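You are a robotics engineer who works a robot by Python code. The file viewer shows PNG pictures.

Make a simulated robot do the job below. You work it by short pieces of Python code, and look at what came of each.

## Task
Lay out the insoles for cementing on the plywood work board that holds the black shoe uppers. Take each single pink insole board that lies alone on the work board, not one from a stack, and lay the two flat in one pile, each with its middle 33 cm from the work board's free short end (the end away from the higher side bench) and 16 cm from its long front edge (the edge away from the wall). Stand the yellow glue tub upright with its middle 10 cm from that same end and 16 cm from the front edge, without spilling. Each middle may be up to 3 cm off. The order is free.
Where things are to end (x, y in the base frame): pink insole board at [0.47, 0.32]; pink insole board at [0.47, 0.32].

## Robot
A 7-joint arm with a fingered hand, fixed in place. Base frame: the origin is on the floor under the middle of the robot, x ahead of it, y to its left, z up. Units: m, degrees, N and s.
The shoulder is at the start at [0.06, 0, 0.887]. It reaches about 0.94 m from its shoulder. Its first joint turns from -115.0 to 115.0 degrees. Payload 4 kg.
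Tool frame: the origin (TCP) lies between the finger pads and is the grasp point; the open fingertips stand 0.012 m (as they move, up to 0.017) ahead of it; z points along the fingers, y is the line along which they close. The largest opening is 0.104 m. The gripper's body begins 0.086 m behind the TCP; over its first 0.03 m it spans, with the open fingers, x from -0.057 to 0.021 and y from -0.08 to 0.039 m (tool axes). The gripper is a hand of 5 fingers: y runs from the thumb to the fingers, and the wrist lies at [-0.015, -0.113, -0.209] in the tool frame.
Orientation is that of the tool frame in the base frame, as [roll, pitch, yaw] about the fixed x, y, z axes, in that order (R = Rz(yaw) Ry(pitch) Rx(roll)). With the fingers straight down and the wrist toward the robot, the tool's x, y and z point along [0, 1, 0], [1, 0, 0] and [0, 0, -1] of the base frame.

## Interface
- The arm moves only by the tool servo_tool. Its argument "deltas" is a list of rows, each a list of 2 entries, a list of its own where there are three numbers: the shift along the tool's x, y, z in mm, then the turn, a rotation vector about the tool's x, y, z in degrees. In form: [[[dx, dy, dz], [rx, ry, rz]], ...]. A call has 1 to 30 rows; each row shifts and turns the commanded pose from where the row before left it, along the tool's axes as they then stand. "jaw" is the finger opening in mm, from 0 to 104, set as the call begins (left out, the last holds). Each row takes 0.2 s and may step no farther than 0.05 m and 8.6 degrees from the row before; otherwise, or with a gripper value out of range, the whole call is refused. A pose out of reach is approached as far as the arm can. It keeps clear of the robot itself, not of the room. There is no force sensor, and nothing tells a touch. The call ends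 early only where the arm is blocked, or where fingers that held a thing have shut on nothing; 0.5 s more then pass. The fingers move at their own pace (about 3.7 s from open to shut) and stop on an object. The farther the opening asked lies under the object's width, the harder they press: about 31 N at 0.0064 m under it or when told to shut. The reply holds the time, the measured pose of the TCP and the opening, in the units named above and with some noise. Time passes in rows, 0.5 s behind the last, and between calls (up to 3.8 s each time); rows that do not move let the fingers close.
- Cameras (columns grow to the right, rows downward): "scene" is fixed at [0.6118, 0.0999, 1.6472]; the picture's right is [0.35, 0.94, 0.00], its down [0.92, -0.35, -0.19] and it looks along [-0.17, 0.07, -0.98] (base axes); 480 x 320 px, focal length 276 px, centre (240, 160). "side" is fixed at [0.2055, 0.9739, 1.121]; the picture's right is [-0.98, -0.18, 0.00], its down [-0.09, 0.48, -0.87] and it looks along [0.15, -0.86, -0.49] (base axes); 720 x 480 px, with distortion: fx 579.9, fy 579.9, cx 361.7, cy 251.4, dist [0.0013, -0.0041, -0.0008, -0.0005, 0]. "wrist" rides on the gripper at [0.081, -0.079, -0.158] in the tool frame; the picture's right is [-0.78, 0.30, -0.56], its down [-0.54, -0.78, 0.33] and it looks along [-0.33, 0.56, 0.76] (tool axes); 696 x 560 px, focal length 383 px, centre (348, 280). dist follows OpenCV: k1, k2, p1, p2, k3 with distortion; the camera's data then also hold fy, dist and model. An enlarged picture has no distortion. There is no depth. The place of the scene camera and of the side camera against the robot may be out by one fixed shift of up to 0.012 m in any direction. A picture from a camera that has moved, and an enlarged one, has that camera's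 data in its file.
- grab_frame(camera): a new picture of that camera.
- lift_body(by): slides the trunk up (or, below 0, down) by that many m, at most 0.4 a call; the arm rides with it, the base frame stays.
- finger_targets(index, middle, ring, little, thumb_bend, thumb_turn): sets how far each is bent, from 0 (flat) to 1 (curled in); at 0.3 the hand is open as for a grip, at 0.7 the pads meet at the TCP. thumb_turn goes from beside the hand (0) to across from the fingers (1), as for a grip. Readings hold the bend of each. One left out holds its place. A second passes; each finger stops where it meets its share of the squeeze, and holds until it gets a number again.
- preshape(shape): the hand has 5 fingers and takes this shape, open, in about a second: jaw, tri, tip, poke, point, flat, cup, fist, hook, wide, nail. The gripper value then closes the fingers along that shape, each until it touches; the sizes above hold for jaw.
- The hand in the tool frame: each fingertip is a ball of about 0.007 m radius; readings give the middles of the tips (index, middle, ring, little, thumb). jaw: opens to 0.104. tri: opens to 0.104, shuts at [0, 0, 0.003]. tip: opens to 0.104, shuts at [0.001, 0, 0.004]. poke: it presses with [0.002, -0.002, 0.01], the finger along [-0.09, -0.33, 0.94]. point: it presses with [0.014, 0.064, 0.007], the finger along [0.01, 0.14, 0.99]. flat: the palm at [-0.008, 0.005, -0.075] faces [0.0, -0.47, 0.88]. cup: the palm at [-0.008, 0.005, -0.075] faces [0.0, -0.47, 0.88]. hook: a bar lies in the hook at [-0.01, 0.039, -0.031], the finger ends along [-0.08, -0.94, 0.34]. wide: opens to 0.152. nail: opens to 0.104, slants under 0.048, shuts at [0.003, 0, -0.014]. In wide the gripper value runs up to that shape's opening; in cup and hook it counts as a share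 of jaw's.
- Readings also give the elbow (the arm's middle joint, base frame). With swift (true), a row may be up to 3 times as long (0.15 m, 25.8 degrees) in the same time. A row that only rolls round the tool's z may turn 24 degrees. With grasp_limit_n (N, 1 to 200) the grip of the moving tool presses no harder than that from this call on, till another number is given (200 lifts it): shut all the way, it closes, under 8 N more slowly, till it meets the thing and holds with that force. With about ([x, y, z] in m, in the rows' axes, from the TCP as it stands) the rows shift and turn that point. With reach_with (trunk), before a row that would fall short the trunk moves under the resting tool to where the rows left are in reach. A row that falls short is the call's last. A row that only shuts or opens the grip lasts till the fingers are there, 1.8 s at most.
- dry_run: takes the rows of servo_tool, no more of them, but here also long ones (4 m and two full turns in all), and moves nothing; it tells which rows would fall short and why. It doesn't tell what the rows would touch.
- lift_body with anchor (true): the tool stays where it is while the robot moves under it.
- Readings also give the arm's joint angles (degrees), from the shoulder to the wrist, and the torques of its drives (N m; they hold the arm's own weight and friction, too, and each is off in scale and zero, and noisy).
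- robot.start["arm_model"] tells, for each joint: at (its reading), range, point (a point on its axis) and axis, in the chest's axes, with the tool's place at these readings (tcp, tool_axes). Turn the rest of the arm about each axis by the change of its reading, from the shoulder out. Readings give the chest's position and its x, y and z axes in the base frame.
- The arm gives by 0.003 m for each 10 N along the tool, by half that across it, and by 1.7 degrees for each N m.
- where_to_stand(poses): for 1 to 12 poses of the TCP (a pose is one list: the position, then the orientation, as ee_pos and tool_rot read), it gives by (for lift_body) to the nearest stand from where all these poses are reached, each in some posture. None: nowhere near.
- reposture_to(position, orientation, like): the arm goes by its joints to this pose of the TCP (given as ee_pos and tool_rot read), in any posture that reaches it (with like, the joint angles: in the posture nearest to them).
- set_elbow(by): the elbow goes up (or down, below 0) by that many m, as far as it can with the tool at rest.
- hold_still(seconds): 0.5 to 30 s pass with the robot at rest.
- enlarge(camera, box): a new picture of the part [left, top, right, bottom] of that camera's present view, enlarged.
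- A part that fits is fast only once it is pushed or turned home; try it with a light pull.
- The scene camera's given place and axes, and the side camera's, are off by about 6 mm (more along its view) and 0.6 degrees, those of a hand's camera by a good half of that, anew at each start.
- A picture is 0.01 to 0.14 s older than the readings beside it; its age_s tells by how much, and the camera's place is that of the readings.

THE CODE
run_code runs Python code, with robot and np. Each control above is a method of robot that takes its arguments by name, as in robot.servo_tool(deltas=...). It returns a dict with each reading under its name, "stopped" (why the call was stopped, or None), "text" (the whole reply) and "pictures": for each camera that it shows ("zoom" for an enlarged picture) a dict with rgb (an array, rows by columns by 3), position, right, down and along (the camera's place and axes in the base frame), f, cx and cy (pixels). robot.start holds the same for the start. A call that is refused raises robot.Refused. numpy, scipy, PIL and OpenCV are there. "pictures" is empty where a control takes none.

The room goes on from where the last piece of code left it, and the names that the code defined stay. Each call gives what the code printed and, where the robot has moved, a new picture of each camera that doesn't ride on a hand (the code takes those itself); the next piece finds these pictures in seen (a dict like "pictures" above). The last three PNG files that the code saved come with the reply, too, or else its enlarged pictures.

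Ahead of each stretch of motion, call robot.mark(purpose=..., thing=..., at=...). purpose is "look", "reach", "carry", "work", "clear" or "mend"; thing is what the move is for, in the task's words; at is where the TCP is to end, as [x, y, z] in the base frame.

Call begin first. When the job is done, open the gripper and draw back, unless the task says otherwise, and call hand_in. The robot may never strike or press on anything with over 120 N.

Request:
begin()

```text
The code runs in /workdir/runs/start0.
t: 0.0
ee_pos: [0.6511, -0.1373, 0.8864]
tool_rot: [-179.9, 0.0, 90.0]
opening: 0.1036
shape: jaw
bend: [0.3, 0.3, 0.3, 0.3, 0.3, 0.97]
fingertips: [[0.0064, 0.0583, 0.0032], [-0.0108, 0.0592, 0.0039], [-0.028, 0.0594, -0.0002], [-0.0427, 0.0566, -0.0202], [-0.0001, -0.0584, 0.0022]]
joint angles: [34.3, 29.6, 24.4, 78.6, -3.0, 38.0, -14.9]
joint torques: [-0.21, -15.94, 0.26, -8.61, 0.22, -0.88, 0.17]
elbow: [0.2013, -0.0965, 1.1909]
trunk travel left (down, up): [-0.467, 0.523]
chest position: [0.0019, -0.0006, 0.8866]
chest axes: [[1.0, 0.0004, -0.0015], [-0.0004, 1.0, 0.0], [0.0015, 0.0, 1.0]]
at 0 s; pictures: scene, side
```

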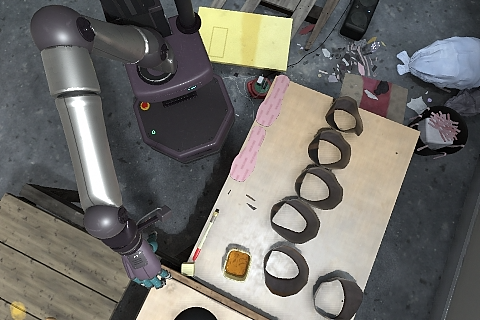

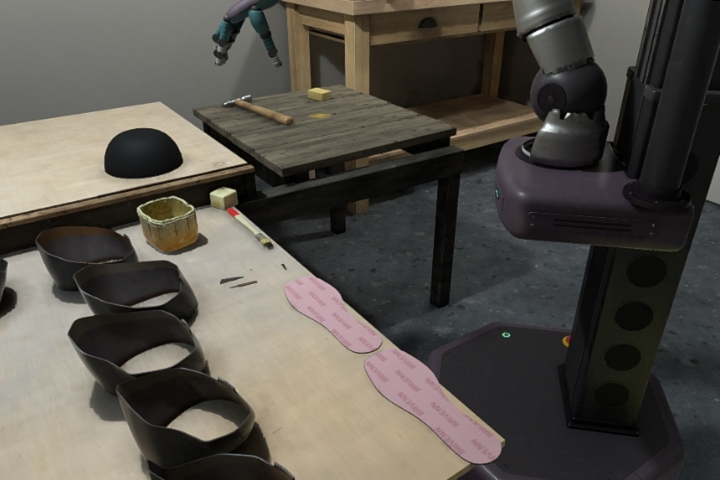

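```python
from PIL import Image
import json
print({k:v for k,v in robot.start.items() if k not in('pictures','text')})
for k,p in robot.start['pictures'].items():
    print(k,{a:b for a,b in p.items() if a!='rgb'})
P0=robot.start['pictures']
Image.fromarray(P0['scene']['rgb']).resize((1440,960),Image.LANCZOS).save('scene0.png')
Image.fromarray(P0['side']['rgb']).resize((1440,960),Image.LANCZOS).save('side0.png')
w=robot.grab_frame(camera='wrist')
print(w['text'])
Image.fromarray(w['pictures']['wrist']['rgb']).save('wrist0.png')
print({a:b for a,b in w['pictures']['wrist'].items() if a!='rgb'})
```

```text
{'stopped': None, 't': 0.0, 'ee_pos': [0.6511, -0.1373, 0.8864], 'tool_rot': [-179.9, 0.0, 90.0], 'opening': 0.1036, 'shape': 'jaw', 'bend': [0.3, 0.3, 0.3, 0.3, 0.3, 0.97], 'fingertips': [[0.0064, 0.0583, 0.0032], [-0.0108, 0.0592, 0.0039], [-0.028, 0.0594, -0.0002], [-0.0427, 0.0566, -0.0202], [-0.0001, -0.0584, 0.0022]], 'joint angles': [34.3, 29.6, 24.4, 78.6, -3.0, 38.0, -14.9], 'joint torques': [-0.21, -15.94, 0.26, -8.61, 0.22, -0.88, 0.17], 'elbow': [0.2013, -0.0965, 1.1909], 'trunk travel left (down, up)': [-0.467, 0.523], 'chest position': [0.0019, -0.0006, 0.8866], 'chest axes': [[1.0, 0.0004, -0.0015], [-0.0004, 1.0, 0.0], [0.0015, 0.0, 1.0]], 'arm_model': {'at': [34.33, 29.63, 24.37, 78.63, -2.96, 38.04, -14.94], 'range': [[-112.0, 112.0], [-18.0, 155.0], [-147.0, 147.0], [2.0, 152.0], [-164.0, 164.0], [-115.0, 115.0], [-172.0, 172.0]], 'point': [[0.0588, 0.0, -0.0998], [0.0586, 0.0, 0.0002], [0.1014, -0.0293, 0.0915], [0.2011, -0.0976, 0.3046], [0.3075, -0.1154, 0.2745], [0.5336, -0.1531, 0.2106], [0.5759, -0.1531, 0.1548]], 'axis': [[0.0015, 0.0, -1.0], [0.5639, 0.8258, 0.0009], [0.407, -0.2788, 0.8698], [0.2171, 0.9545, 0.2044], [0.9501, -0.1585, -0.2687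], [0.2052, 0.9663, 0.1555], [0.6034, 0.0002, -0.7974]], 'slides': [False, False, False, False, False, False, False], 'tcp': [0.6475, -0.1381, 0.0016], 'tool_axes': [[-0.0004, 1.0, -0.0001], [1.0, 0.0004, 0.002], [0.002, -0.0001, -1.0]]}}
scene {'position': array([0.6118, 0.0999, 1.6472]), 'right': array([0.3513, 0.9363, 0.    ]), 'down': array([ 0.9199, -0.3452, -0.186 ]), 'along': array([-0.1742,  0.0653, -0.9825]), 'f': 276.2, 'cx': 240.0, 'cy': 160.0, 'age_s': 0.081}
wrist {'position': array([ 0.5709, -0.0562,  1.045 ]), 'right': array([ 0.2972, -0.7756,  0.5568]), 'down': array([-0.7766, -0.5357, -0.3316]), 'along': array([ 0.5555, -0.3338, -0.7616]), 'f': 383.0, 'cx': 348.0, 'cy': 280.0, 'age_s': 0.038}
side {'position': array([0.2055, 0.9739, 1.121 ]), 'right': array([-0.9842, -0.1769,  0.    ]), 'down': array([-0.0861,  0.4789, -0.8736]), 'along': array([ 0.1546, -0.8598, -0.4866]), 'f': 579.9, 'cx': 361.7, 'cy': 251.4, 'fy': 579.9, 'dist': array([ 0.0013, -0.0041, -0.0008, -0.0005,  0.    ]), 'model': 'radial', 'age_s': 0.097}
taken
{'position': array([ 0.5709, -0.0562,  1.045 ]), 'right': array([ 0.2972, -0.7756,  0.5568]), 'down': array([-0.7766, -0.5357, -0.3316]), 'along': array([ 0.5555, -0.3338, -0.7616]), 'f': 383.0, 'cx': 348.0, 'cy': 280.0, 'age_s': 0.038}
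at 0 s; pictures: scene0.png, side0.png, wrist0.png
```

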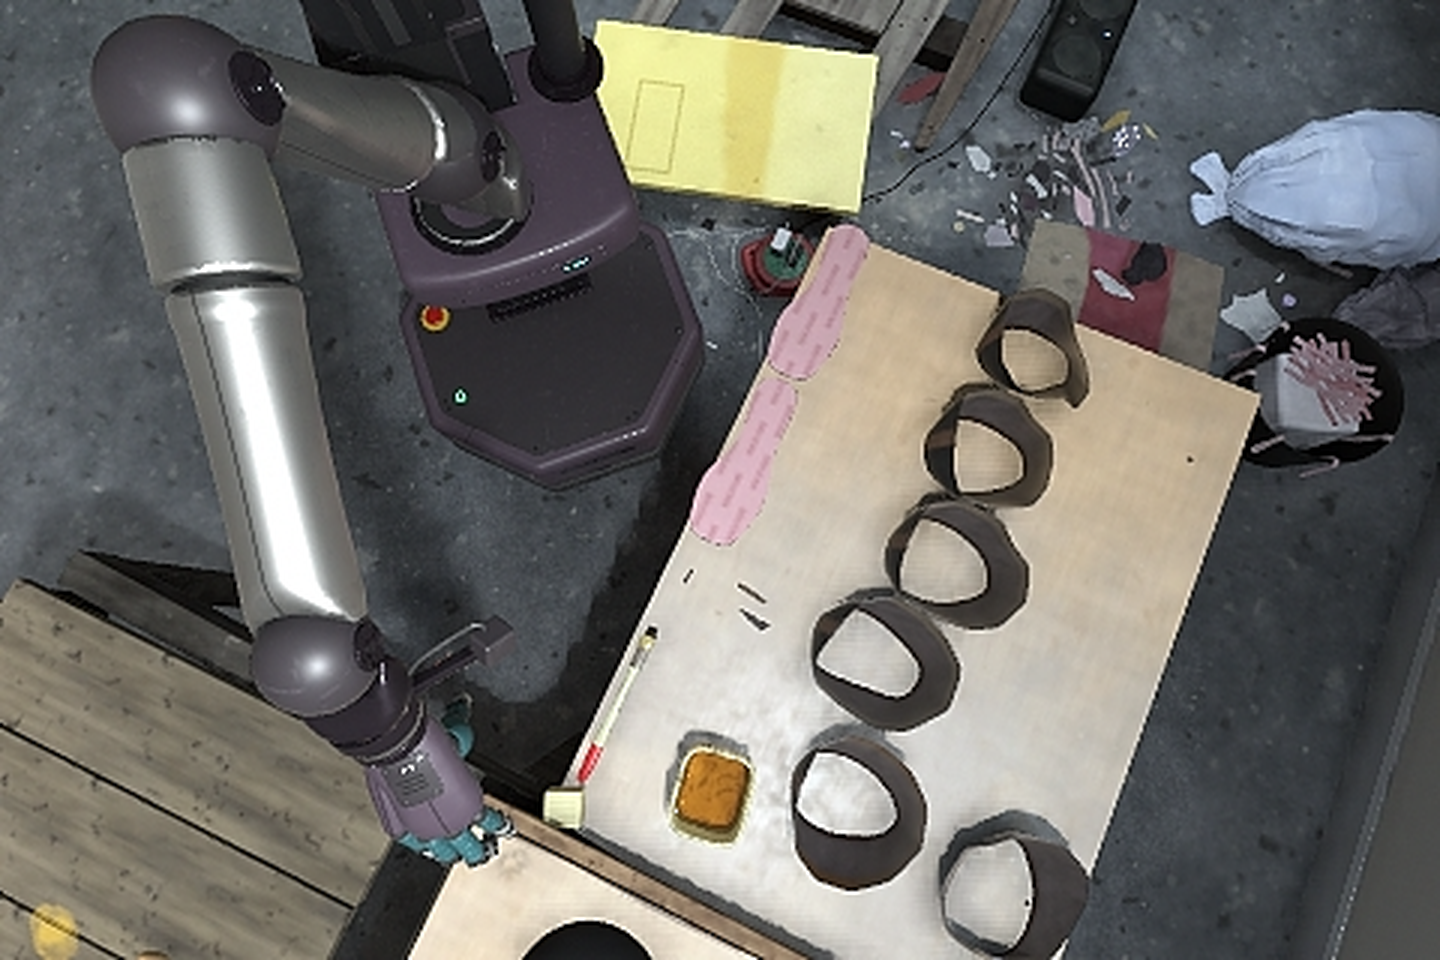

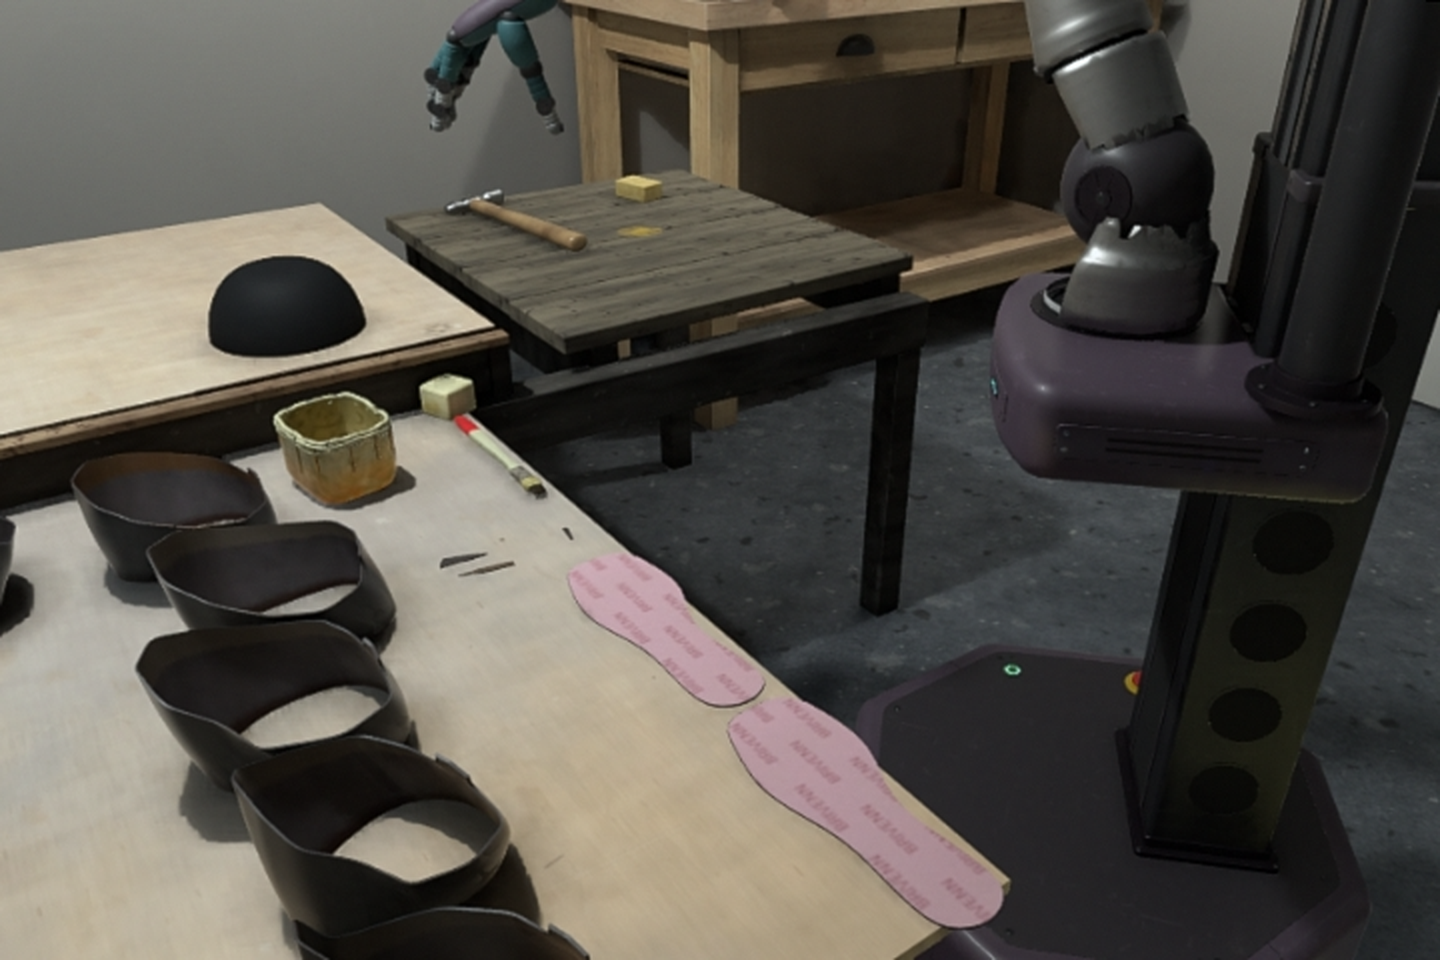

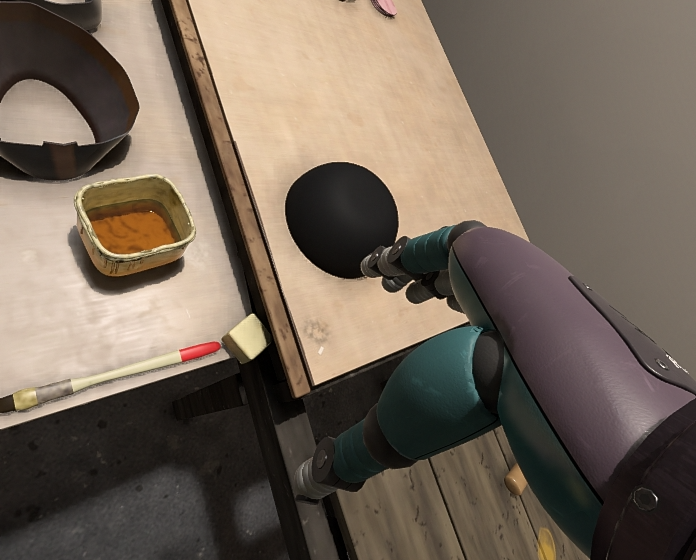

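```python
def zoom(cam,box,name=None):
    r=robot.enlarge(camera=cam,box=box)
    p=r['pictures']['zoom']
    if name: Image.fromarray(p['rgb']).save(name)
    print(name,p['rgb'].shape,{a:b for a,b in p.items() if a!='rgb'})
    return p
zs1=zoom('scene',[220,60,320,140],'zs1.png')
zs2=zoom('scene',[200,115,300,195],'zs2.png')
zd1=zoom('side',[350,335,530,480],'zd1.png')
```

```text
zs1.png (320, 480, 3) {'position': array([0.6118, 0.0999, 1.6472]), 'right': array([0.3513, 0.9363, 0.    ]), 'down': array([ 0.9199, -0.3452, -0.186 ]), 'along': array([-0.1742,  0.0653, -0.9825]), 'f': 1104.8, 'cx': 120.0, 'cy': 400.0, 'age_s': 0.081}
zs2.png (320, 480, 3) {'position': array([0.6118, 0.0999, 1.6472]), 'right': array([0.3513, 0.9363, 0.    ]), 'down': array([ 0.9199, -0.3452, -0.186 ]), 'along': array([-0.1742,  0.0653, -0.9825]), 'f': 1104.8, 'cx': 200.0, 'cy': 180.0, 'age_s': 0.081}
zd1.png (482, 720, 3) {'position': array([0.2055, 0.9739, 1.121 ]), 'right': array([-0.9842, -0.1769,  0.    ]), 'down': array([-0.0861,  0.4789, -0.8736]), 'along': array([ 0.1546, -0.8598, -0.4866]), 'f': 1924.0, 'cx': 99.8, 'cy': -277.4, 'age_s': 0.097}
at 0 s; pictures: zs1.png, zs2.png, zd1.png
```

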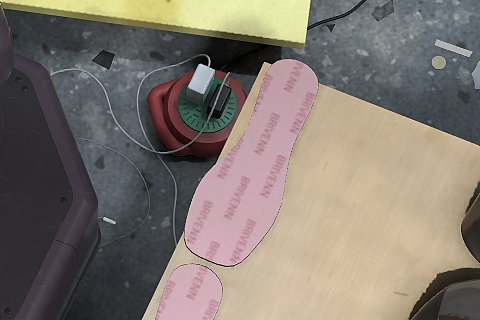

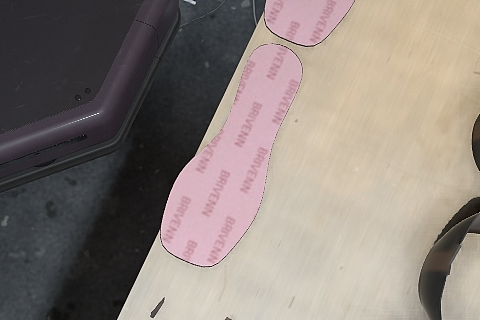

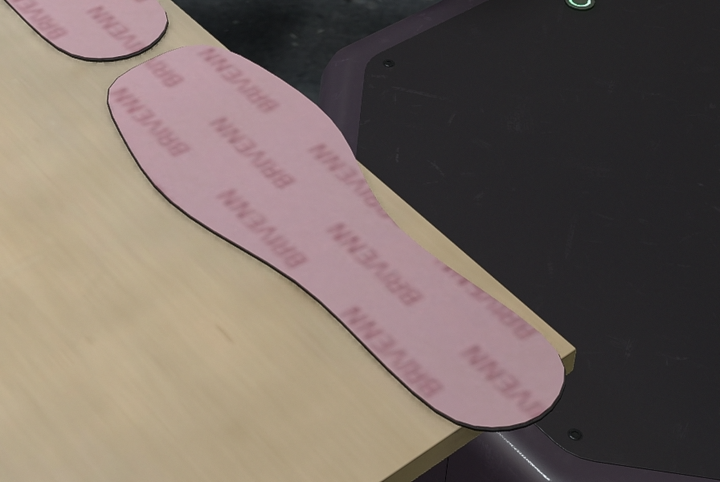

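```python
zd2=zoom('side',[255,262,405,362],'zd2.png')
zd3=zoom('side',[110,175,245,265],'zd3.png')
zw1=zoom('wrist',[50,150,224,290],'zw1.png')
```

```text
zd2.png (482, 720, 3) {'position': array([0.2055, 0.9739, 1.121 ]), 'right': array([-0.9842, -0.1769,  0.    ]), 'down': array([-0.0861,  0.4789, -0.8736]), 'along': array([ 0.1546, -0.8598, -0.4866]), 'f': 2783.3, 'cx': 512.1, 'cy': -50.1, 'age_s': 0.097}
zd3.png (482, 720, 3) {'position': array([0.2055, 0.9739, 1.121 ]), 'right': array([-0.9842, -0.1769,  0.    ]), 'down': array([-0.0861,  0.4789, -0.8736]), 'along': array([ 0.1546, -0.8598, -0.4866]), 'f': 3096.2, 'cx': 1342.8, 'cy': 408.2, 'age_s': 0.097}
zw1.png (560, 696, 3) {'position': array([ 0.5709, -0.0562,  1.045 ]), 'right': array([ 0.2972, -0.7756,  0.5568]), 'down': array([-0.7766, -0.5357, -0.3316]), 'along': array([ 0.5555, -0.3338, -0.7616]), 'f': 1532.0, 'cx': 1192.0, 'cy': 520.0, 'age_s': 0.038}
at 0 s; pictures: zd2.png, zd3.png, zw1.png
```

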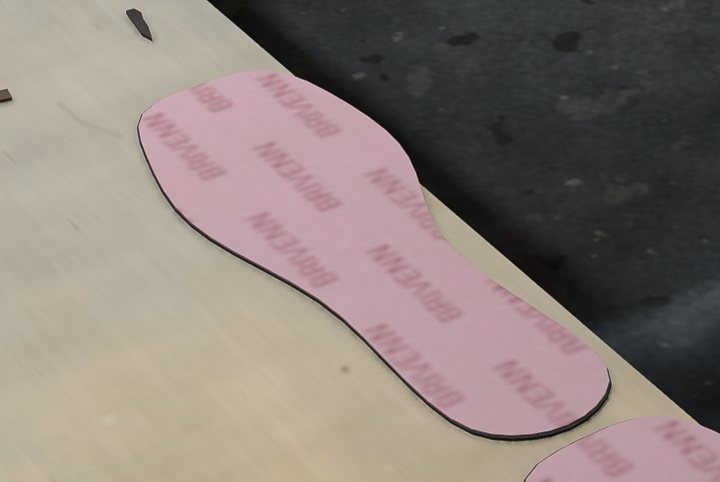

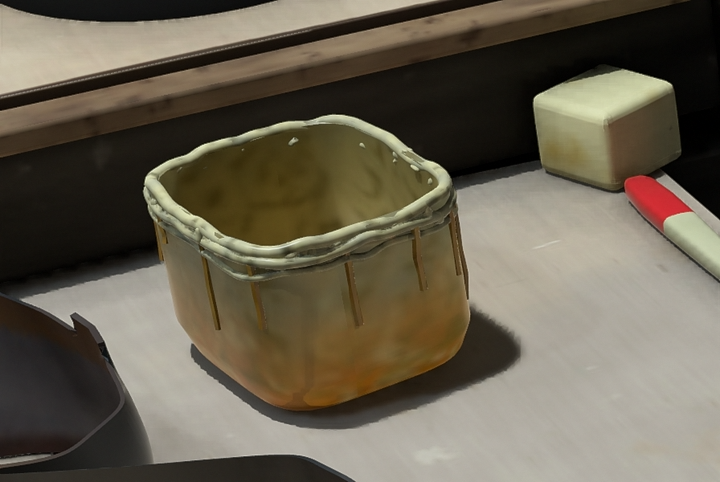

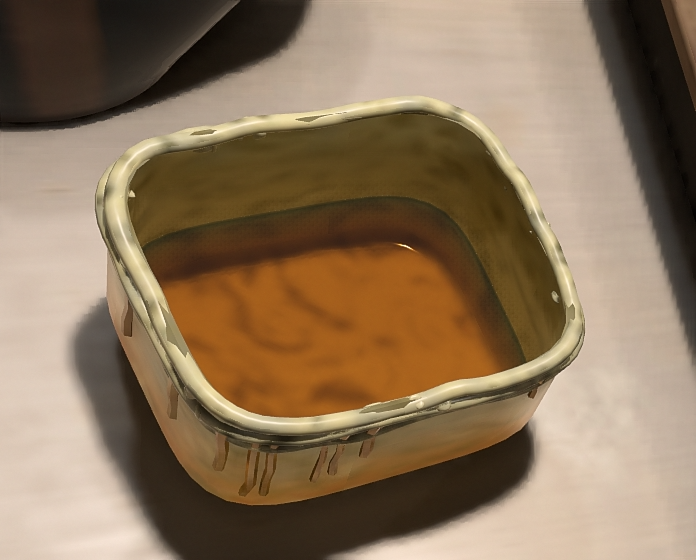

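```python
zs3=zoom('scene',[175,235,265,295],'zs3.png')
zs4=zoom('scene',[310,80,430,160],'zs4.png')
zs5=zoom('scene',[235,70,325,130],'zs5.png')
for n in('zs3','zs4','zs5'):
    Image.open(n+'.png').resize((960,640),Image.LANCZOS).save(n+'.png')
```

```text
zs3.png (320, 480, 3) {'position': array([0.6118, 0.0999, 1.6472]), 'right': array([0.3513, 0.9363, 0.    ]), 'down': array([ 0.9199, -0.3452, -0.186 ]), 'along': array([-0.1742,  0.0653, -0.9825]), 'f': 1473.1, 'cx': 346.7, 'cy': -400.0, 'age_s': 0.081}
zs4.png (320, 480, 3) {'position': array([0.6118, 0.0999, 1.6472]), 'right': array([0.3513, 0.9363, 0.    ]), 'down': array([ 0.9199, -0.3452, -0.186 ]), 'along': array([-0.1742,  0.0653, -0.9825]), 'f': 1104.8, 'cx': -280.0, 'cy': 320.0, 'age_s': 0.081}
zs5.png (320, 480, 3) {'position': array([0.6118, 0.0999, 1.6472]), 'right': array([0.3513, 0.9363, 0.    ]), 'down': array([ 0.9199, -0.3452, -0.186 ]), 'along': array([-0.1742,  0.0653, -0.9825]), 'f': 1473.1, 'cx': 26.7, 'cy': 480.0, 'age_s': 0.081}
at 0 s; pictures: zs3.png, zs4.png, zs5.png
```

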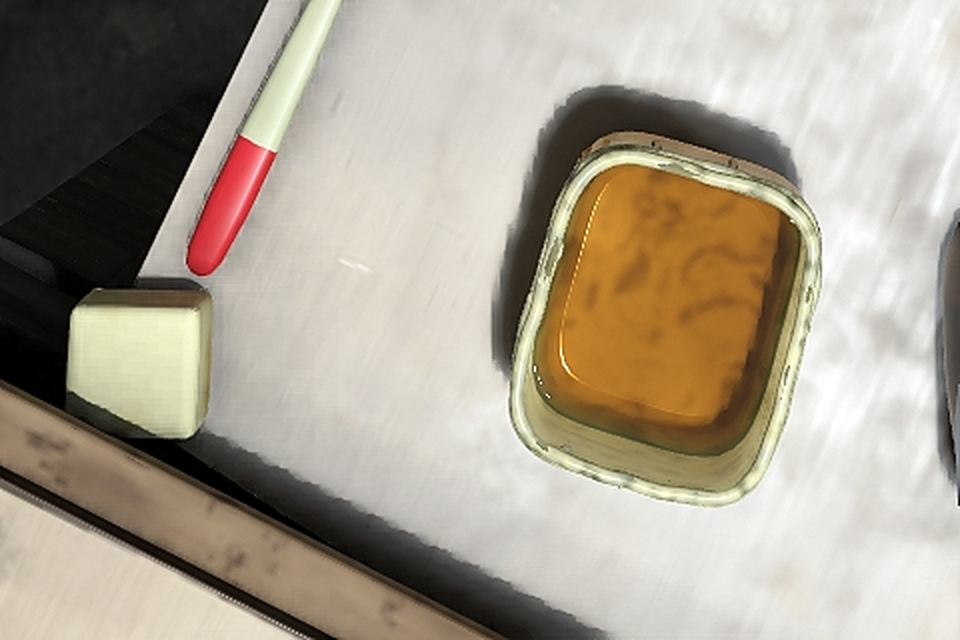

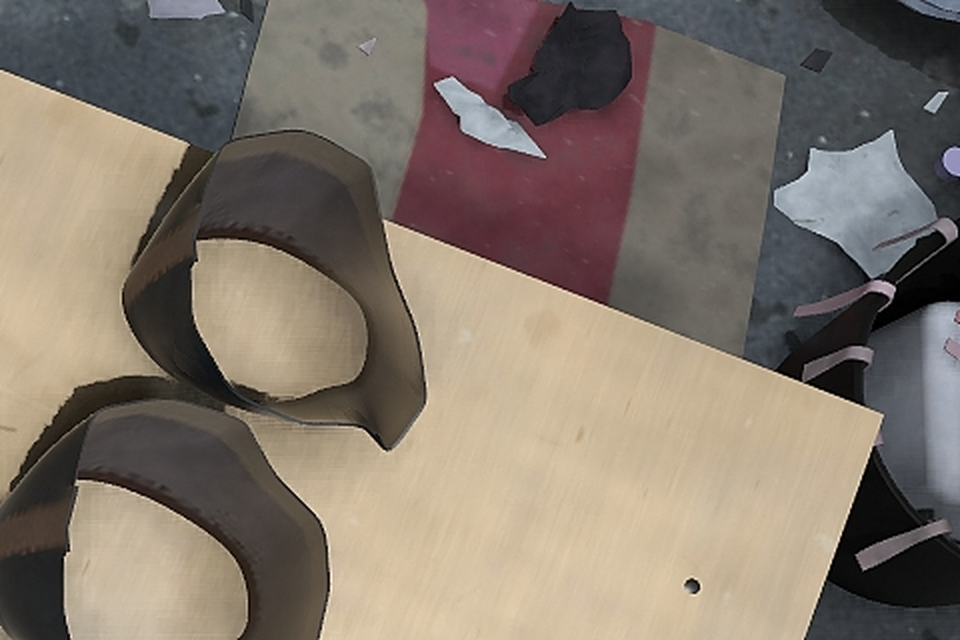

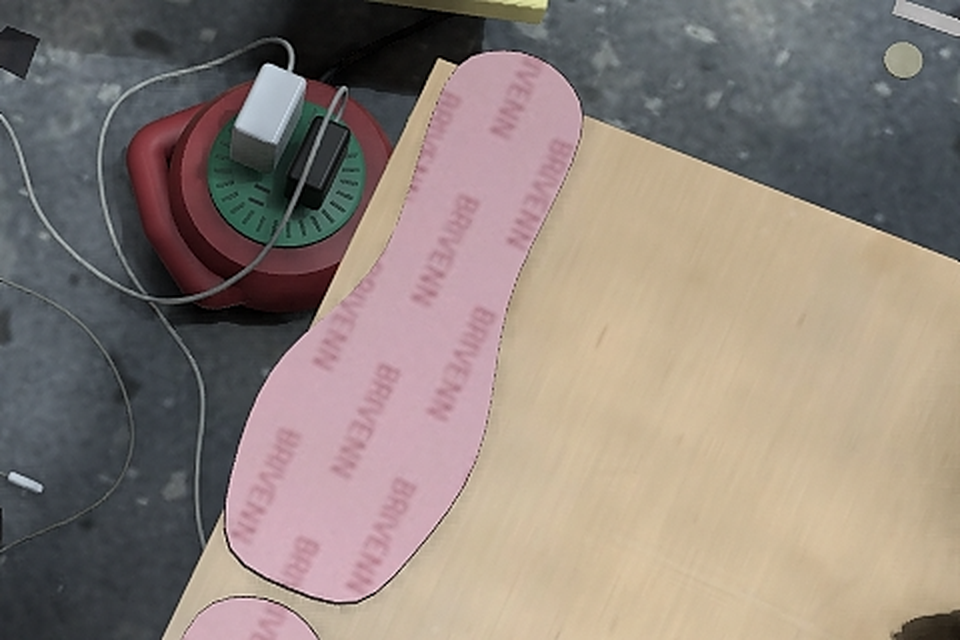

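```python
import cv2
from scipy.spatial.transform import Rotation as Rot
np.set_printoptions(precision=4,suppress=True,linewidth=160)
def ray(p,u,v):
    x=(u-p['cx'])/p['f'];y=(v-p['cy'])/p.get('fy',p['f'])
    d=np.array(p['along'])+x*np.array(p['right'])+y*np.array(p['down'])
    return np.array(p['position']),d/np.linalg.norm(d)
def tri(*obs):
    A=np.zeros((3,3));b=np.zeros(3);rs=[]
    for p,u,v in obs:
        o,d=ray(p,u,v);M=np.eye(3)-np.outer(d,d);A+=M;b+=M@o;rs.append((o,M))
    X=np.linalg.solve(A,b)
    return X,[round(float(np.linalg.norm(M@(X-o))),4) for o,M in rs]
def onz(p,u,v,z):
    o,d=ray(p,u,v);return o+d*(z-o[2])/d[2]
def proj(p,X):
    X=np.asarray(X)-p['position'];z=X@p['along']
    return np.stack([p['cx']+p['f']*(X@p['right'])/z,p['cy']+p.get('fy',p['f'])*(X@p['down'])/z],-1)
print('corner',tri((zs5,220,29),(zd1,575,348)))
print('scrap tip',tri((zs2,164,297),(zd2,152,41)))
print('brush end',tri((zs3,100,134),(zd3,636,180),(P0['wrist'],220,345)))
print('brush red/white',tri((zs3,129,72),(zd3,678,213),(P0['wrist'],181,353)))
print('white scratch',tri((zs3,177,132.5),(zd3,546,244)))
print('dot',tri((zs2,293,132),(zd2,345,369)))
```

```text
corner (array([0.128 , 0.4416, 0.5691]), [0.0061, 0.0061])
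scrap tip (array([0.5108, 0.0956, 0.568 ]), [0.0064, 0.0064])
brush end (array([ 0.7133, -0.1286,  0.5766]), [0.0076, 0.0096, 0.0095])
brush red/white (array([ 0.6822, -0.0952,  0.5794]), [0.0068, 0.01, 0.0102])
white scratch (array([ 0.7272, -0.0744,  0.5702]), [0.0061, 0.0061])
dot (array([0.3964, 0.2742, 0.5605]), [0.01, 0.01])
at 0 s; pictures: none, as the robot has not moved
```

```python
Z=0.569
for nm,(c,e1,e2) in {'scene':(onz(zs5,220,29,Z),onz(zs3,68,138,Z),onz(zs4,441.5,207,Z)),'side':(onz(zd1,575,348,Z),onz(zd3,662,170,Z),onz(zd1,383,480,Z))}.items():
    a=(e1-c);b=(e2-c)
    print(nm,c,e1,e2,np.linalg.norm(a),np.linalg.norm(b),np.degrees(np.arctan2(a[1],a[0])),np.degrees(np.arctan2(b[1],b[0])))
    a/=np.linalg.norm(a);b/=np.linalg.norm(b)
    print(' pile',c+.33*a+.16*b,' tub',c+.10*a+.16*b)
def pinkmask(p):
    im=cv2.GaussianBlur(p['rgb'],(0,0),0.7).astype(int)
    return ((im[...,0]-im[...,1]>16)&(im[...,2]-im[...,1]>2)&(im[...,0]>120)).astype(np.uint8)
def outline(p,z,idx=0):
    m=cv2.morphologyEx(pinkmask(p),cv2.MORPH_OPEN,np.ones((3,3)))
    cs,_=cv2.findContours(m,cv2.RETR_EXTERNAL,cv2.CHAIN_APPROX_NONE)
    c=sorted(cs,key=cv2.contourArea)[::-1][idx][:,0,:]
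    return np.array([onz(p,u+.5,v+.5,z) for u,v in c])
def shape(o,pr=True):
    pts=(o[:,:2]*1000).astype(np.float32);M=cv2.moments(pts)
    c=np.array([M['m10'],M['m01']])/M['m00']
    ang=0.5*np.arctan2(2*M['mu11'],M['mu20']-M['mu02'])
    a=np.array([np.cos(ang),np.sin(ang)]);b=np.array([-a[1],a[0]])
    s=(pts-c)@a;t=(pts-c)@b
    if pr:
        print('centroid',c,'ang',np.degrees(ang),'s',s.min(),s.max(),'area',M['m00'])
        print([(k,round(float(t[abs(s-k)<1.5].min()),1),round(float(t[abs(s-k)<1.5].max()),1)) for k in range(-120,111,10) if (abs(s-k)<1.5).any()])
    return c/1000,ang,s,t
for p in (zs5,zd1,zs2,zd2):
    shape(outline(p,Z+.003))
```

```text
scene [0.1345 0.4422 0.569 ] [ 0.7096 -0.1443  0.569 ] [0.5683 0.8968 0.569 ] 0.8214442154668343 0.6283371217691236 -45.56140607325456 46.33687778556251
 pile [0.476  0.3223 0.569 ]  tub [0.315  0.4866 0.569 ]
side [0.1221 0.4382 0.569 ] [ 0.7025 -0.1551  0.569 ] [0.1894 0.5104 0.569 ] 0.829995492240013 0.09877678570141014 -45.623792588115705 46.992688767538866
 pile [0.462  0.3193 0.569 ]  tub [0.3011 0.4837 0.569 ]
centroid [241.9498 384.8875] ang -46.10920958089714 s -130.40552038167024 109.24491757172875 area 14869.80108037917
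[(-120, -26.9, 20.4), (-110, -29.1, 24.8), (-100, -29.9, 26.1), (-90, -29.3, 26.6), (-80, -28.0, 26.8), (-70, -26.3, 26.6), (-60, -25.0, 26.4), (-50, -23.3, 26.6), (-40, -23.1, 27.1), (-30, -23.2, 28.3), (-20, -24.3, 30.2), (-10, -27.2, 33.2), (0, -31.1, 35.8), (10, -35.4, 38.7), (20, -39.3, 41.2), (30, -42.2, 42.4), (40, -42.9, 42.6), (50, -43.0, 42.1), (60, -42.0, 40.5), (70, -40.4, 38.3), (80, -38.7, 36.0), (90, -35.7, 33.1), (100, -31.0, 28.5), (110, -15.6, 7.9)]
centroid [228.2377 383.742 ] ang -46.26424003974823 s -129.50407416147706 108.91848512171606 area 14940.657967309002
[(-120, -26.1, 19.9), (-110, -29.7, 24.5), (-100, -30.4, 26.2), (-90, -29.8, 26.7), (-80, -28.4, 26.9), (-70, -27.0, 26.8), (-60, -25.4, 26.4), (-50, -24.0, 26.6), (-40, -23.3, 27.2), (-30, -23.5, 28.7), (-20, -25.2, 30.9), (-10, -27.9, 33.4), (0, -31.4, 36.4), (10, -36.0, 39.4), (20, -39.7, 41.4), (30, -41.9, 42.8), (40, -43.0, 42.9), (50, -42.9, 42.2), (60, -42.1, 40.5), (70, -40.8, 38.5), (80, -38.8, 36.0), (90, -36.3, 33.1), (100, -30.7, 28.0), (110, -12.7, 0.3)]
centroid [415.7688 208.1226] ang -46.12235595258607 s -130.10499148219864 108.99119267335026 area 14831.418877045275
[(-120, -26.1, 19.7), (-110, -29.4, 24.0), (-100, -30.0, 26.1), (-90, -29.6, 26.4), (-80, -27.9, 26.6), (-70, -26.6, 26.5), (-60, -24.9, 26.3), (-50, -23.7, 26.6), (-40, -23.3, 27.3), (-30, -23.0, 28.5), (-20, -24.9, 30.5), (-10, -27.7, 33.0), (0, -30.9, 36.3), (10, -36.8, 38.8), (20, -39.6, 41.2), (30, -41.8, 42.8), (40, -43.3, 42.6), (50, -42.9, 41.9), (60, -42.1, 40.4), (70, -40.4, 38.0), (80, -38.3, 36.1), (90, -35.7, 32.9), (100, -30.5, 27.9), (110, -9.5, 4.5)]
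centroid [401.607  206.8169] ang -46.26056153825048 s -130.10841413492477 109.74340120024347 area 15144.09656453447
[(-120, -26.7, 20.5), (-110, -29.9, 25.1), (-100, -30.7, 26.6), (-90, -30.1, 27.1), (-80, -28.7, 27.3), (-70, -27.1, 27.0), (-60, -25.7, 26.9), (-50, -24.4, 26.9), (-40, -23.8, 27.6), (-30, -23.7, 29.0), (-20, -25.0, 31.1), (-10, -28.2, 33.9), (0, -31.7, 36.7), (10, -36.1, 39.3), (20, -39.7, 41.6), (30, -42.1, 42.8), (40, -43.0, 43.2), (50, -43.2, 42.4), (60, -42.5, 41.0), (70, -41.1, 39.0), (80, -39.1, 36.3), (90, -36.7, 33.6), (100, -32.1, 28.5), (110, -18.3, 11.1)]
at 0 s; pictures: none, as the robot has not moved
```

```python
zf1=zoom('side',[190,0,310,80],'zf1.png')
zf2=zoom('wrist',[345,220,461,313],'zf2.png')
zf3=zoom('wrist',[275,425,391,518],'zf3.png')
```

```text
zf1.png (482, 720, 3) {'position': array([0.2055, 0.9739, 1.121 ]), 'right': array([-0.9842, -0.1769,  0.    ]), 'down': array([-0.0861,  0.4789, -0.8736]), 'along': array([ 0.1546, -0.8598, -0.4866]), 'f': 3481.2, 'cx': 1029.6, 'cy': 1508.3, 'age_s': 0.097}
zf2.png (560, 696, 3) {'position': array([ 0.5709, -0.0562,  1.045 ]), 'right': array([ 0.2972, -0.7756,  0.5568]), 'down': array([-0.7766, -0.5357, -0.3316]), 'along': array([ 0.5555, -0.3338, -0.7616]), 'f': 2298.0, 'cx': 18.0, 'cy': 361.0, 'age_s': 0.038}
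zf3.png (560, 696, 3) {'position': array([ 0.5709, -0.0562,  1.045 ]), 'right': array([ 0.2972, -0.7756,  0.5568]), 'down': array([-0.7766, -0.5357, -0.3316]), 'along': array([ 0.5555, -0.3338, -0.7616]), 'f': 2298.0, 'cx': 438.0, 'cy': -869.0, 'age_s': 0.038}
at 0 s; pictures: zf1.png, zf2.png, zf3.png
```

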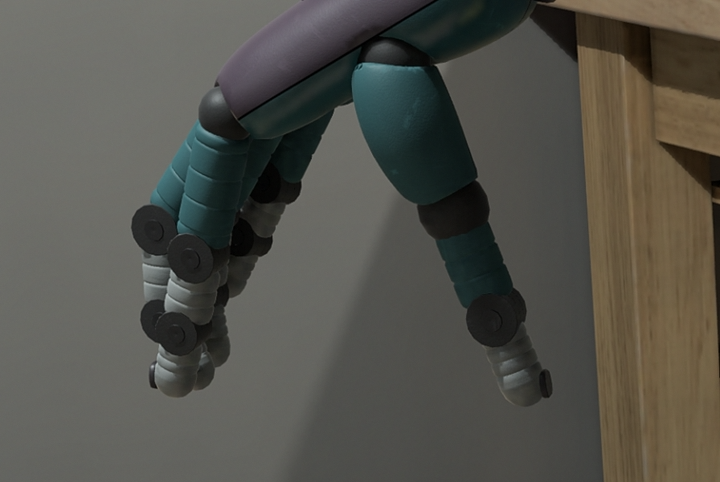

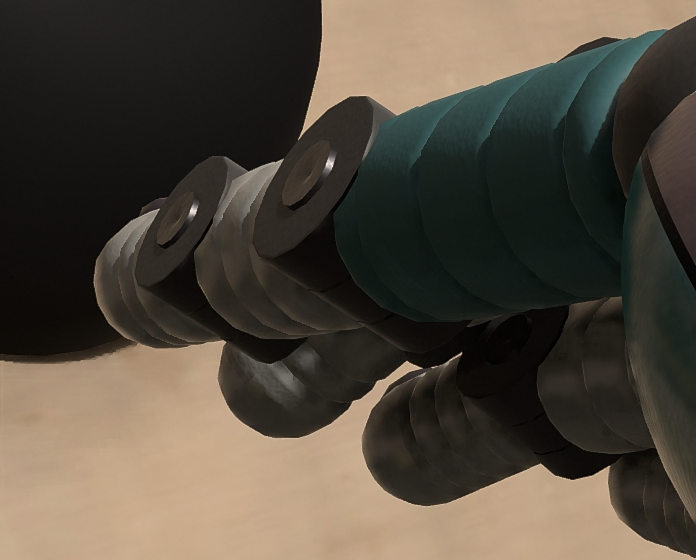

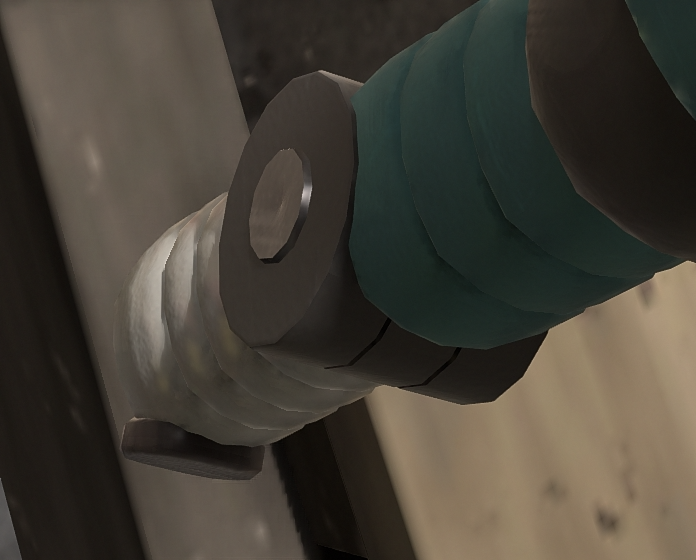

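```python
zh=zoom('side',[410,400,530,480],'zh.png')
Image.fromarray(zh['rgb'][290:430,340:580]).resize((1440,840),Image.BICUBIC).save('zh.png')
C0=np.array([0.1283,0.4402]);angU=np.radians(-45.6)
U=np.array([np.cos(angU),np.sin(angU)]);V=np.array([-U[1],U[0]])
def uv(X): X=np.asarray(X)[...,:2]-C0; return np.stack([X@U,X@V],-1)
def xy(u,v): return C0+u*U+v*V
def topview(p,z,u0=-.08,u1=.9,v0=-.08,v1=.5,s=1400,grid=.05):
    uu,vv=np.meshgrid(np.arange(u0,u1,1/s),np.arange(v1,v0,-1/s))
    X=np.dstack([C0[0]+uu*U[0]+vv*V[0],C0[1]+uu*U[1]+vv*V[1],np.full_like(uu,z)])
    q=(proj(p,X)-.5).astype(np.float32)
    im=cv2.remap(p['rgb'],q[...,0],q[...,1],cv2.INTER_CUBIC)
    ov=im.copy()
    for u in np.arange(np.ceil(u0/grid)*grid,u1,grid):
        x=int((u-u0)*s);cv2.line(ov,(x,0),(x,im.shape[0]),(0,0,255),1);cv2.putText(im,'%.2f'%u,(x+2,12),0,.4,(255,0,0));cv2.putText(ov,'%.2f'%u,(x+2,12),0,.4,(255,0,0))
    for v in np.arange(np.ceil(v0/grid)*grid,v1,grid):
        y=int((v1-v)*s);cv2.line(ov,(0,y),(im.shape[1],y),(0,0,255),1);cv2.putText(im,'%.2f'%v,(2,y-2),0,.4,(255,0,0));cv2.putText(ov,'%.2f'%v,(2,y-2),0,.4,(255,0,0))
    return cv2.addWeighted(im,.7,ov,.3,0)
zb=zoom('scene',[130,60,430,260])
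Image.fromarray(topview(P0['scene'],Z)).save('top.png')
```

```text
zh.png (482, 720, 3) {'position': array([0.2055, 0.9739, 1.121 ]), 'right': array([-0.9842, -0.1769,  0.    ]), 'down': array([-0.0861,  0.4789, -0.8736]), 'along': array([ 0.1546, -0.8598, -0.4866]), 'f': 3473.8, 'cx': -289.6, 'cy': -890.0, 'age_s': 0.097}
None (320, 480, 3) {'position': array([0.6118, 0.0999, 1.6472]), 'right': array([0.3513, 0.9363, 0.    ]), 'down': array([ 0.9199, -0.3452, -0.186 ]), 'along': array([-0.1742,  0.0653, -0.9825]), 'f': 441.9, 'cx': 176.0, 'cy': 160.0, 'age_s': 0.081}
at 0 s; pictures: zh.png, top.png
```

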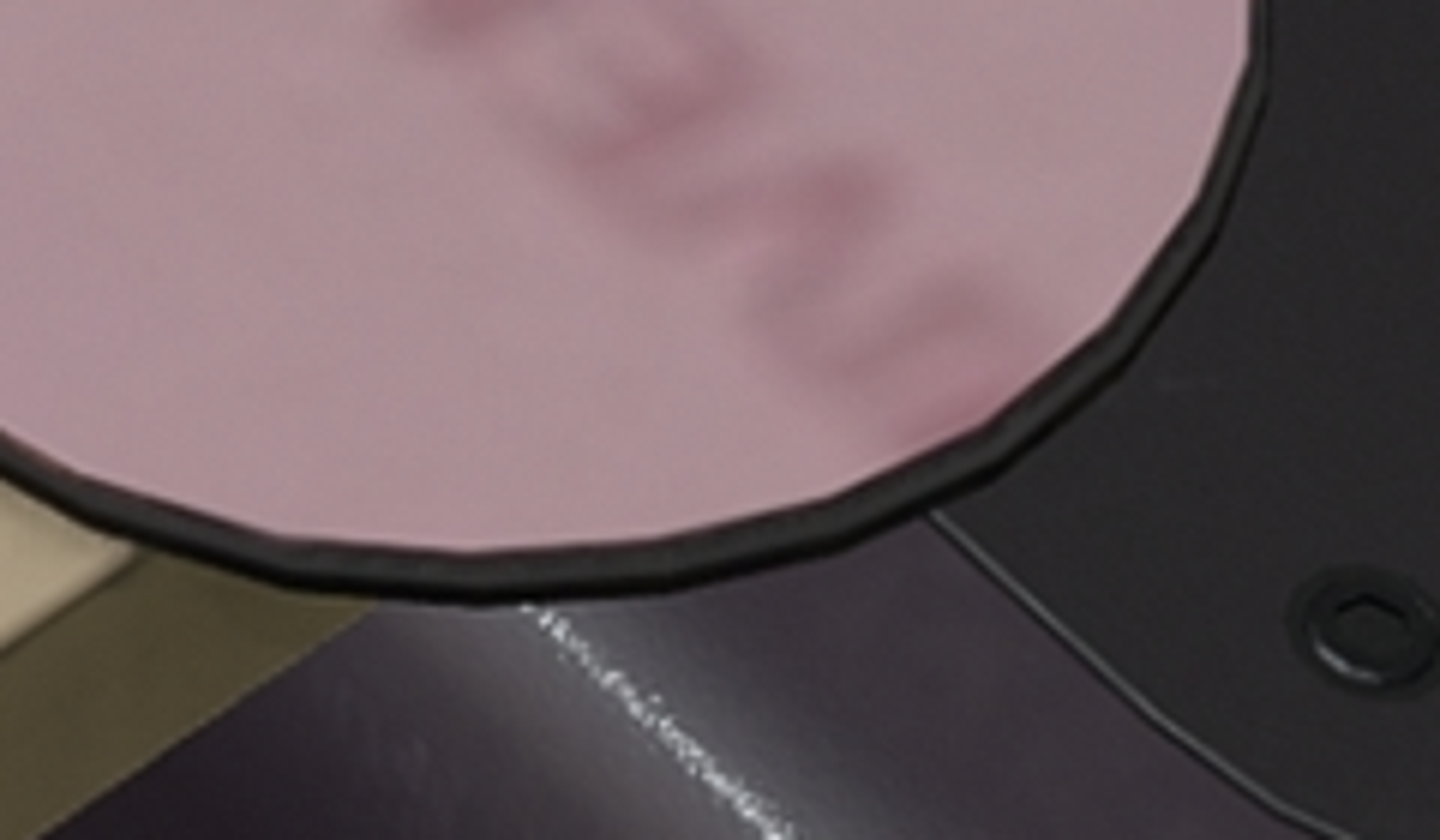

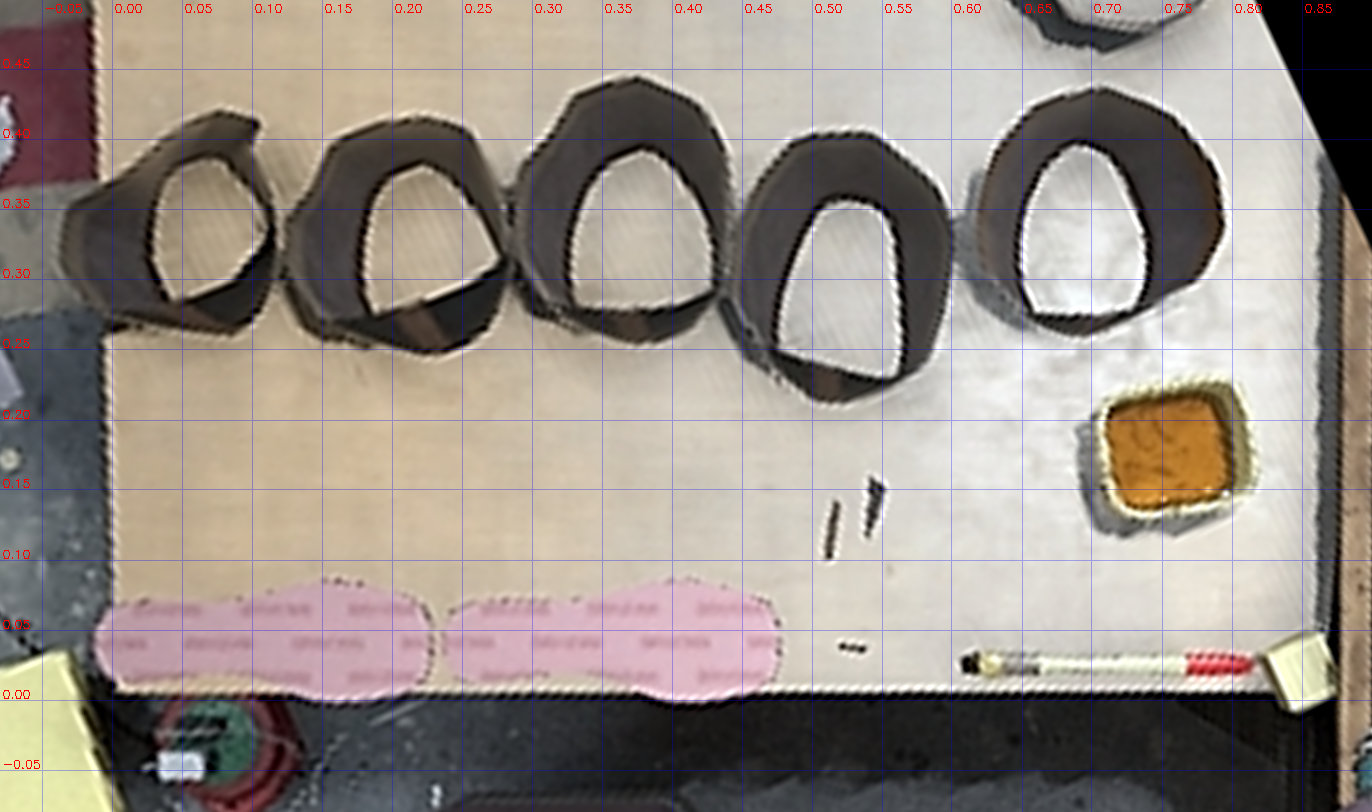

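```python
from scipy.spatial.transform import Slerp
def Rof(rpy): return Rot.from_euler('xyz',rpy,degrees=True)
def Rdown(yaw): return Rof([180,0,yaw])
cmd={'p':np.array(robot.start['ee_pos']),'R':Rdown(90)}
def rows_of(poses,p=None,R=None):
    p=cmd['p'] if p is None else p;R=cmd['R'] if R is None else R
    rows=[]
    for q,S in poses:
        rows.append([[round(float(x),3) for x in R.inv().apply(q-p)*1000],[round(float(x),4) for x in (R.inv()*S).as_rotvec(degrees=True)]])
        p,R=q,S
    return rows
def path(pts,R1=None,step=.045,rstep=7.5,blend=.04,ramp=2.5,p0=None,R0=None,rspan=(0,1)):
    p0=cmd['p'] if p0 is None else p0;R0=cmd['R'] if R0 is None else R0
    R1=R0 if R1 is None else R1
    W=[np.array(p0,float)]+[np.array(q,float) for q in pts];D=[W[0]]
    for i in range(1,len(W)-1):
        a,b,c=W[i-1:i+2];la,lc=np.linalg.norm(a-b),np.linalg.norm(c-b)
        ra=min(blend,la*.5);rc=min(blend,lc*.5)
        A=b+(a-b)/la*ra;Cc=b+(c-b)/lc*rc
        D+=[(1-t)**2*A+2*t*(1-t)*b+t*t*Cc for t in np.linspace(0,1,15)]
    D.append(W[-1]);D=np.array(D)
    L=np.r_[0,np.cumsum(np.linalg.norm(np.diff(D,axis=0),axis=1))]
    ang=np.degrees((R0.inv()*R1).magnitude())
    for n in range(1,200):
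        k=np.arange(n)+.5;w=np.minimum(1,np.minimum(k,n-k)/ramp);w/=w.sum()
        if w.max()*L[-1]<=step and w.max()*ang/(rspan[1]-rspan[0])<=rstep:break
    s=np.minimum(np.cumsum(w),1);sl=Slerp([0,1],Rot.concatenate([R0,R1]))
    return [(np.array([np.interp(t*L[-1],L,D[:,j]) for j in range(3)]),sl(float(np.clip((t-rspan[0])/(rspan[1]-rspan[0]),0,1)))) for t in s]
log=[]
def show(r):
    for k in('t','stopped','ee_pos','tool_rot','opening','bend','fingertips','joint angles','joint torques','elbow','chest position'):
        if k in r: print(k,r[k])
    print('cmd',cmd['p'],'err mm',(np.array(r['ee_pos'])-cmd['p'])*1000)
def go(poses,**kw):
    r=robot.servo_tool(deltas=rows_of(poses),**kw)
    cmd['p'],cmd['R']=poses[-1];log.append(r);print('rows',len(poses));show(r)
    if r['stopped']: print(r['text'])
    return r
aI=np.radians(-46.2);SI=np.array([np.cos(aI),np.sin(aI)]);TI=np.array([-SI[1],SI[0]])
cA=np.array([.2351,.3843]);cB=np.array([.4087,.2075]);cP=np.array([.47,.32])
g=lambda c:c-.028*SI+.0027*TI
RI=Rdown(133.8)
ps=[(np.r_[g(cB),.65],RI),(np.r_[g(cB),.56],RI),(np.r_[g(cP),.6],RI),(np.r_[g(cP),.56],RI),(np.r_[g(cA),.62],RI),(np.r_[g(cA),.56],RI),(np.r_[g(cP),.6],RI),(np.r_[.77,.03,.72],RI),(np.r_[.77,.03,.6],Rdown(145)),(np.r_[.308,.485,.7],RI),(np.r_[.308,.485,.6],RI)]
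print(robot.dry_run(deltas=rows_of(ps))['text'])
```

```text
every row is in reach
fingertips at the last pose, as now bent (base frame): [[0.344, 0.529, 0.598], [0.356, 0.517, 0.597], [0.368, 0.505, 0.601], [0.377, 0.493, 0.62], [0.263, 0.443, 0.599]]
at 0 s; pictures: scene, side
```

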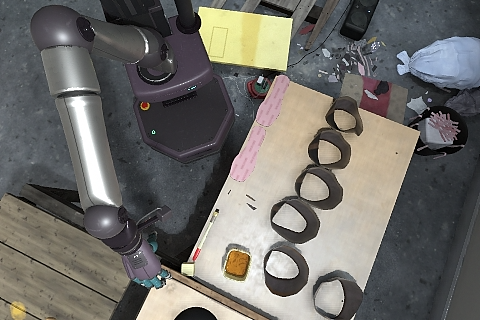

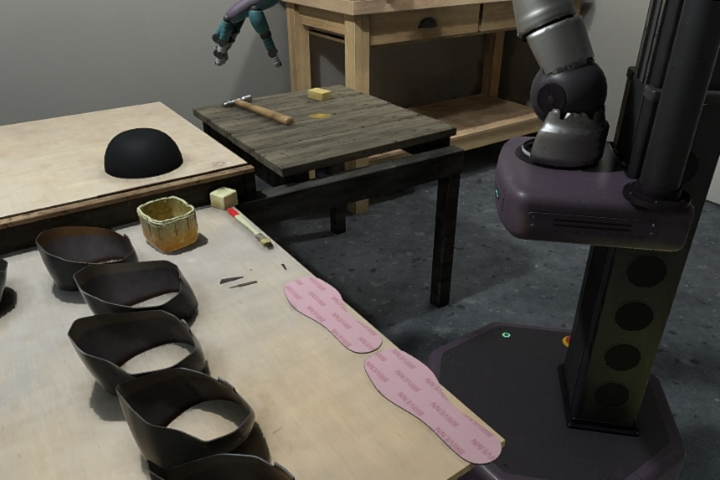

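```python
zw_brush=zoom('wrist',[0,290,290,440]);zw_cube=zoom('wrist',[150,280,290,392])
robot.mark(purpose='reach',thing='pink insole board',at=[*map(float,g(cB)),0.565])
r=robot.preshape(shape='nail');show(r)
r=go(path([np.r_[g(cB)+[.012,-.016],.69],np.r_[g(cB),.615]],RI,blend=.06),jaw=52)
def wrist(name=None):
    p=robot.grab_frame(camera='wrist')['pictures']['wrist']
    if name: Image.fromarray(p['rgb']).resize((1392,1120),Image.LANCZOS).save(name)
    return p
w1=wrist('w1.png')
def sidezoom(X,name,hw=60,cam='side'):
    u,v=proj(P0[cam],X);return zoom(cam,[int(u-hw),int(v-hw*2/3),int(u+hw),int(v+hw*2/3)],name)
s1=sidezoom(cmd['p']-[0,0,.005],'s1.png')
```

```text
None (560, 696, 3) {'position': array([ 0.5709, -0.0562,  1.045 ]), 'right': array([ 0.2972, -0.7756,  0.5568]), 'down': array([-0.7766, -0.5357, -0.3316]), 'along': array([ 0.5555, -0.3338, -0.7616]), 'f': 919.2, 'cx': 835.2, 'cy': 76.0, 'age_s': 0.038}
None (560, 696, 3) {'position': array([ 0.5709, -0.0562,  1.045 ]), 'right': array([ 0.2972, -0.7756,  0.5568]), 'down': array([-0.7766, -0.5357, -0.3316]), 'along': array([ 0.5555, -0.3338, -0.7616]), 'f': 1904.1, 'cx': 984.3, 'cy': 1.6, 'age_s': 0.038}
t 0.9
stopped None
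ee_pos [0.6509, -0.1372, 0.8867]
tool_rot [-179.9, 0.0, 90.0]
opening 0.1031
bend [0.31, 0.9, 0.92, 0.92, 0.3, 0.97]
fingertips [[0.0012, 0.0579, 0.0032], [-0.0081, -0.0033, -0.0433], [-0.0246, -0.0078, -0.0498], [-0.0375, -0.008, -0.0563], [-0.0001, -0.0584, 0.0022]]
joint angles [34.2, 29.6, 24.3, 78.6, -3.0, 38.1, -14.8]
joint torques [-0.27, -15.91, 0.55, -8.12, 0.2, -0.75, 0.11]
elbow [0.2013, -0.0965, 1.1909]
chest position [0.0018, -0.0006, 0.8866]
cmd [ 0.6511 -0.1373  0.8864] err mm [-0.2  0.1  0.3]
rows 15
t 4.8
stopped None
ee_pos [0.3894, 0.231, 0.6143]
tool_rot [-180.0, 0.0, 133.8]
opening 0.0525
bend [0.57, 0.93, 0.95, 0.96, 0.38, 1.0]
fingertips [[0.0003, 0.0337, -0.0107], [-0.0094, -0.003, -0.048], [-0.0251, -0.0067, -0.0549], [-0.0368, -0.008, -0.062], [-0.0005, -0.0342, -0.0124]]
joint angles [-8.4, 39.9, 22.1, 129.3, 1.5, -22.1, -24.1]
joint torques [0.3, -13.43, 0.41, -2.97, -0.13, -0.62, 0.14]
elbow [0.2824, 0.0318, 1.1597]
chest position [0.0017, -0.0001, 0.8867]
cmd [0.3913 0.2296 0.615 ] err mm [-1.8687  1.4219 -0.7   ]
s1.png (482, 720, 3) {'position': array([0.2055, 0.9739, 1.121 ]), 'right': array([-0.9842, -0.1769,  0.    ]), 'down': array([-0.0861,  0.4789, -0.8736]), 'along': array([ 0.1546, -0.8598, -0.4866]), 'f': 3478.7, 'cx': 556.1, 'cy': -38.7, 'age_s': 0.117}
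at 5 s; pictures: scene, side, w1.png, s1.png
```

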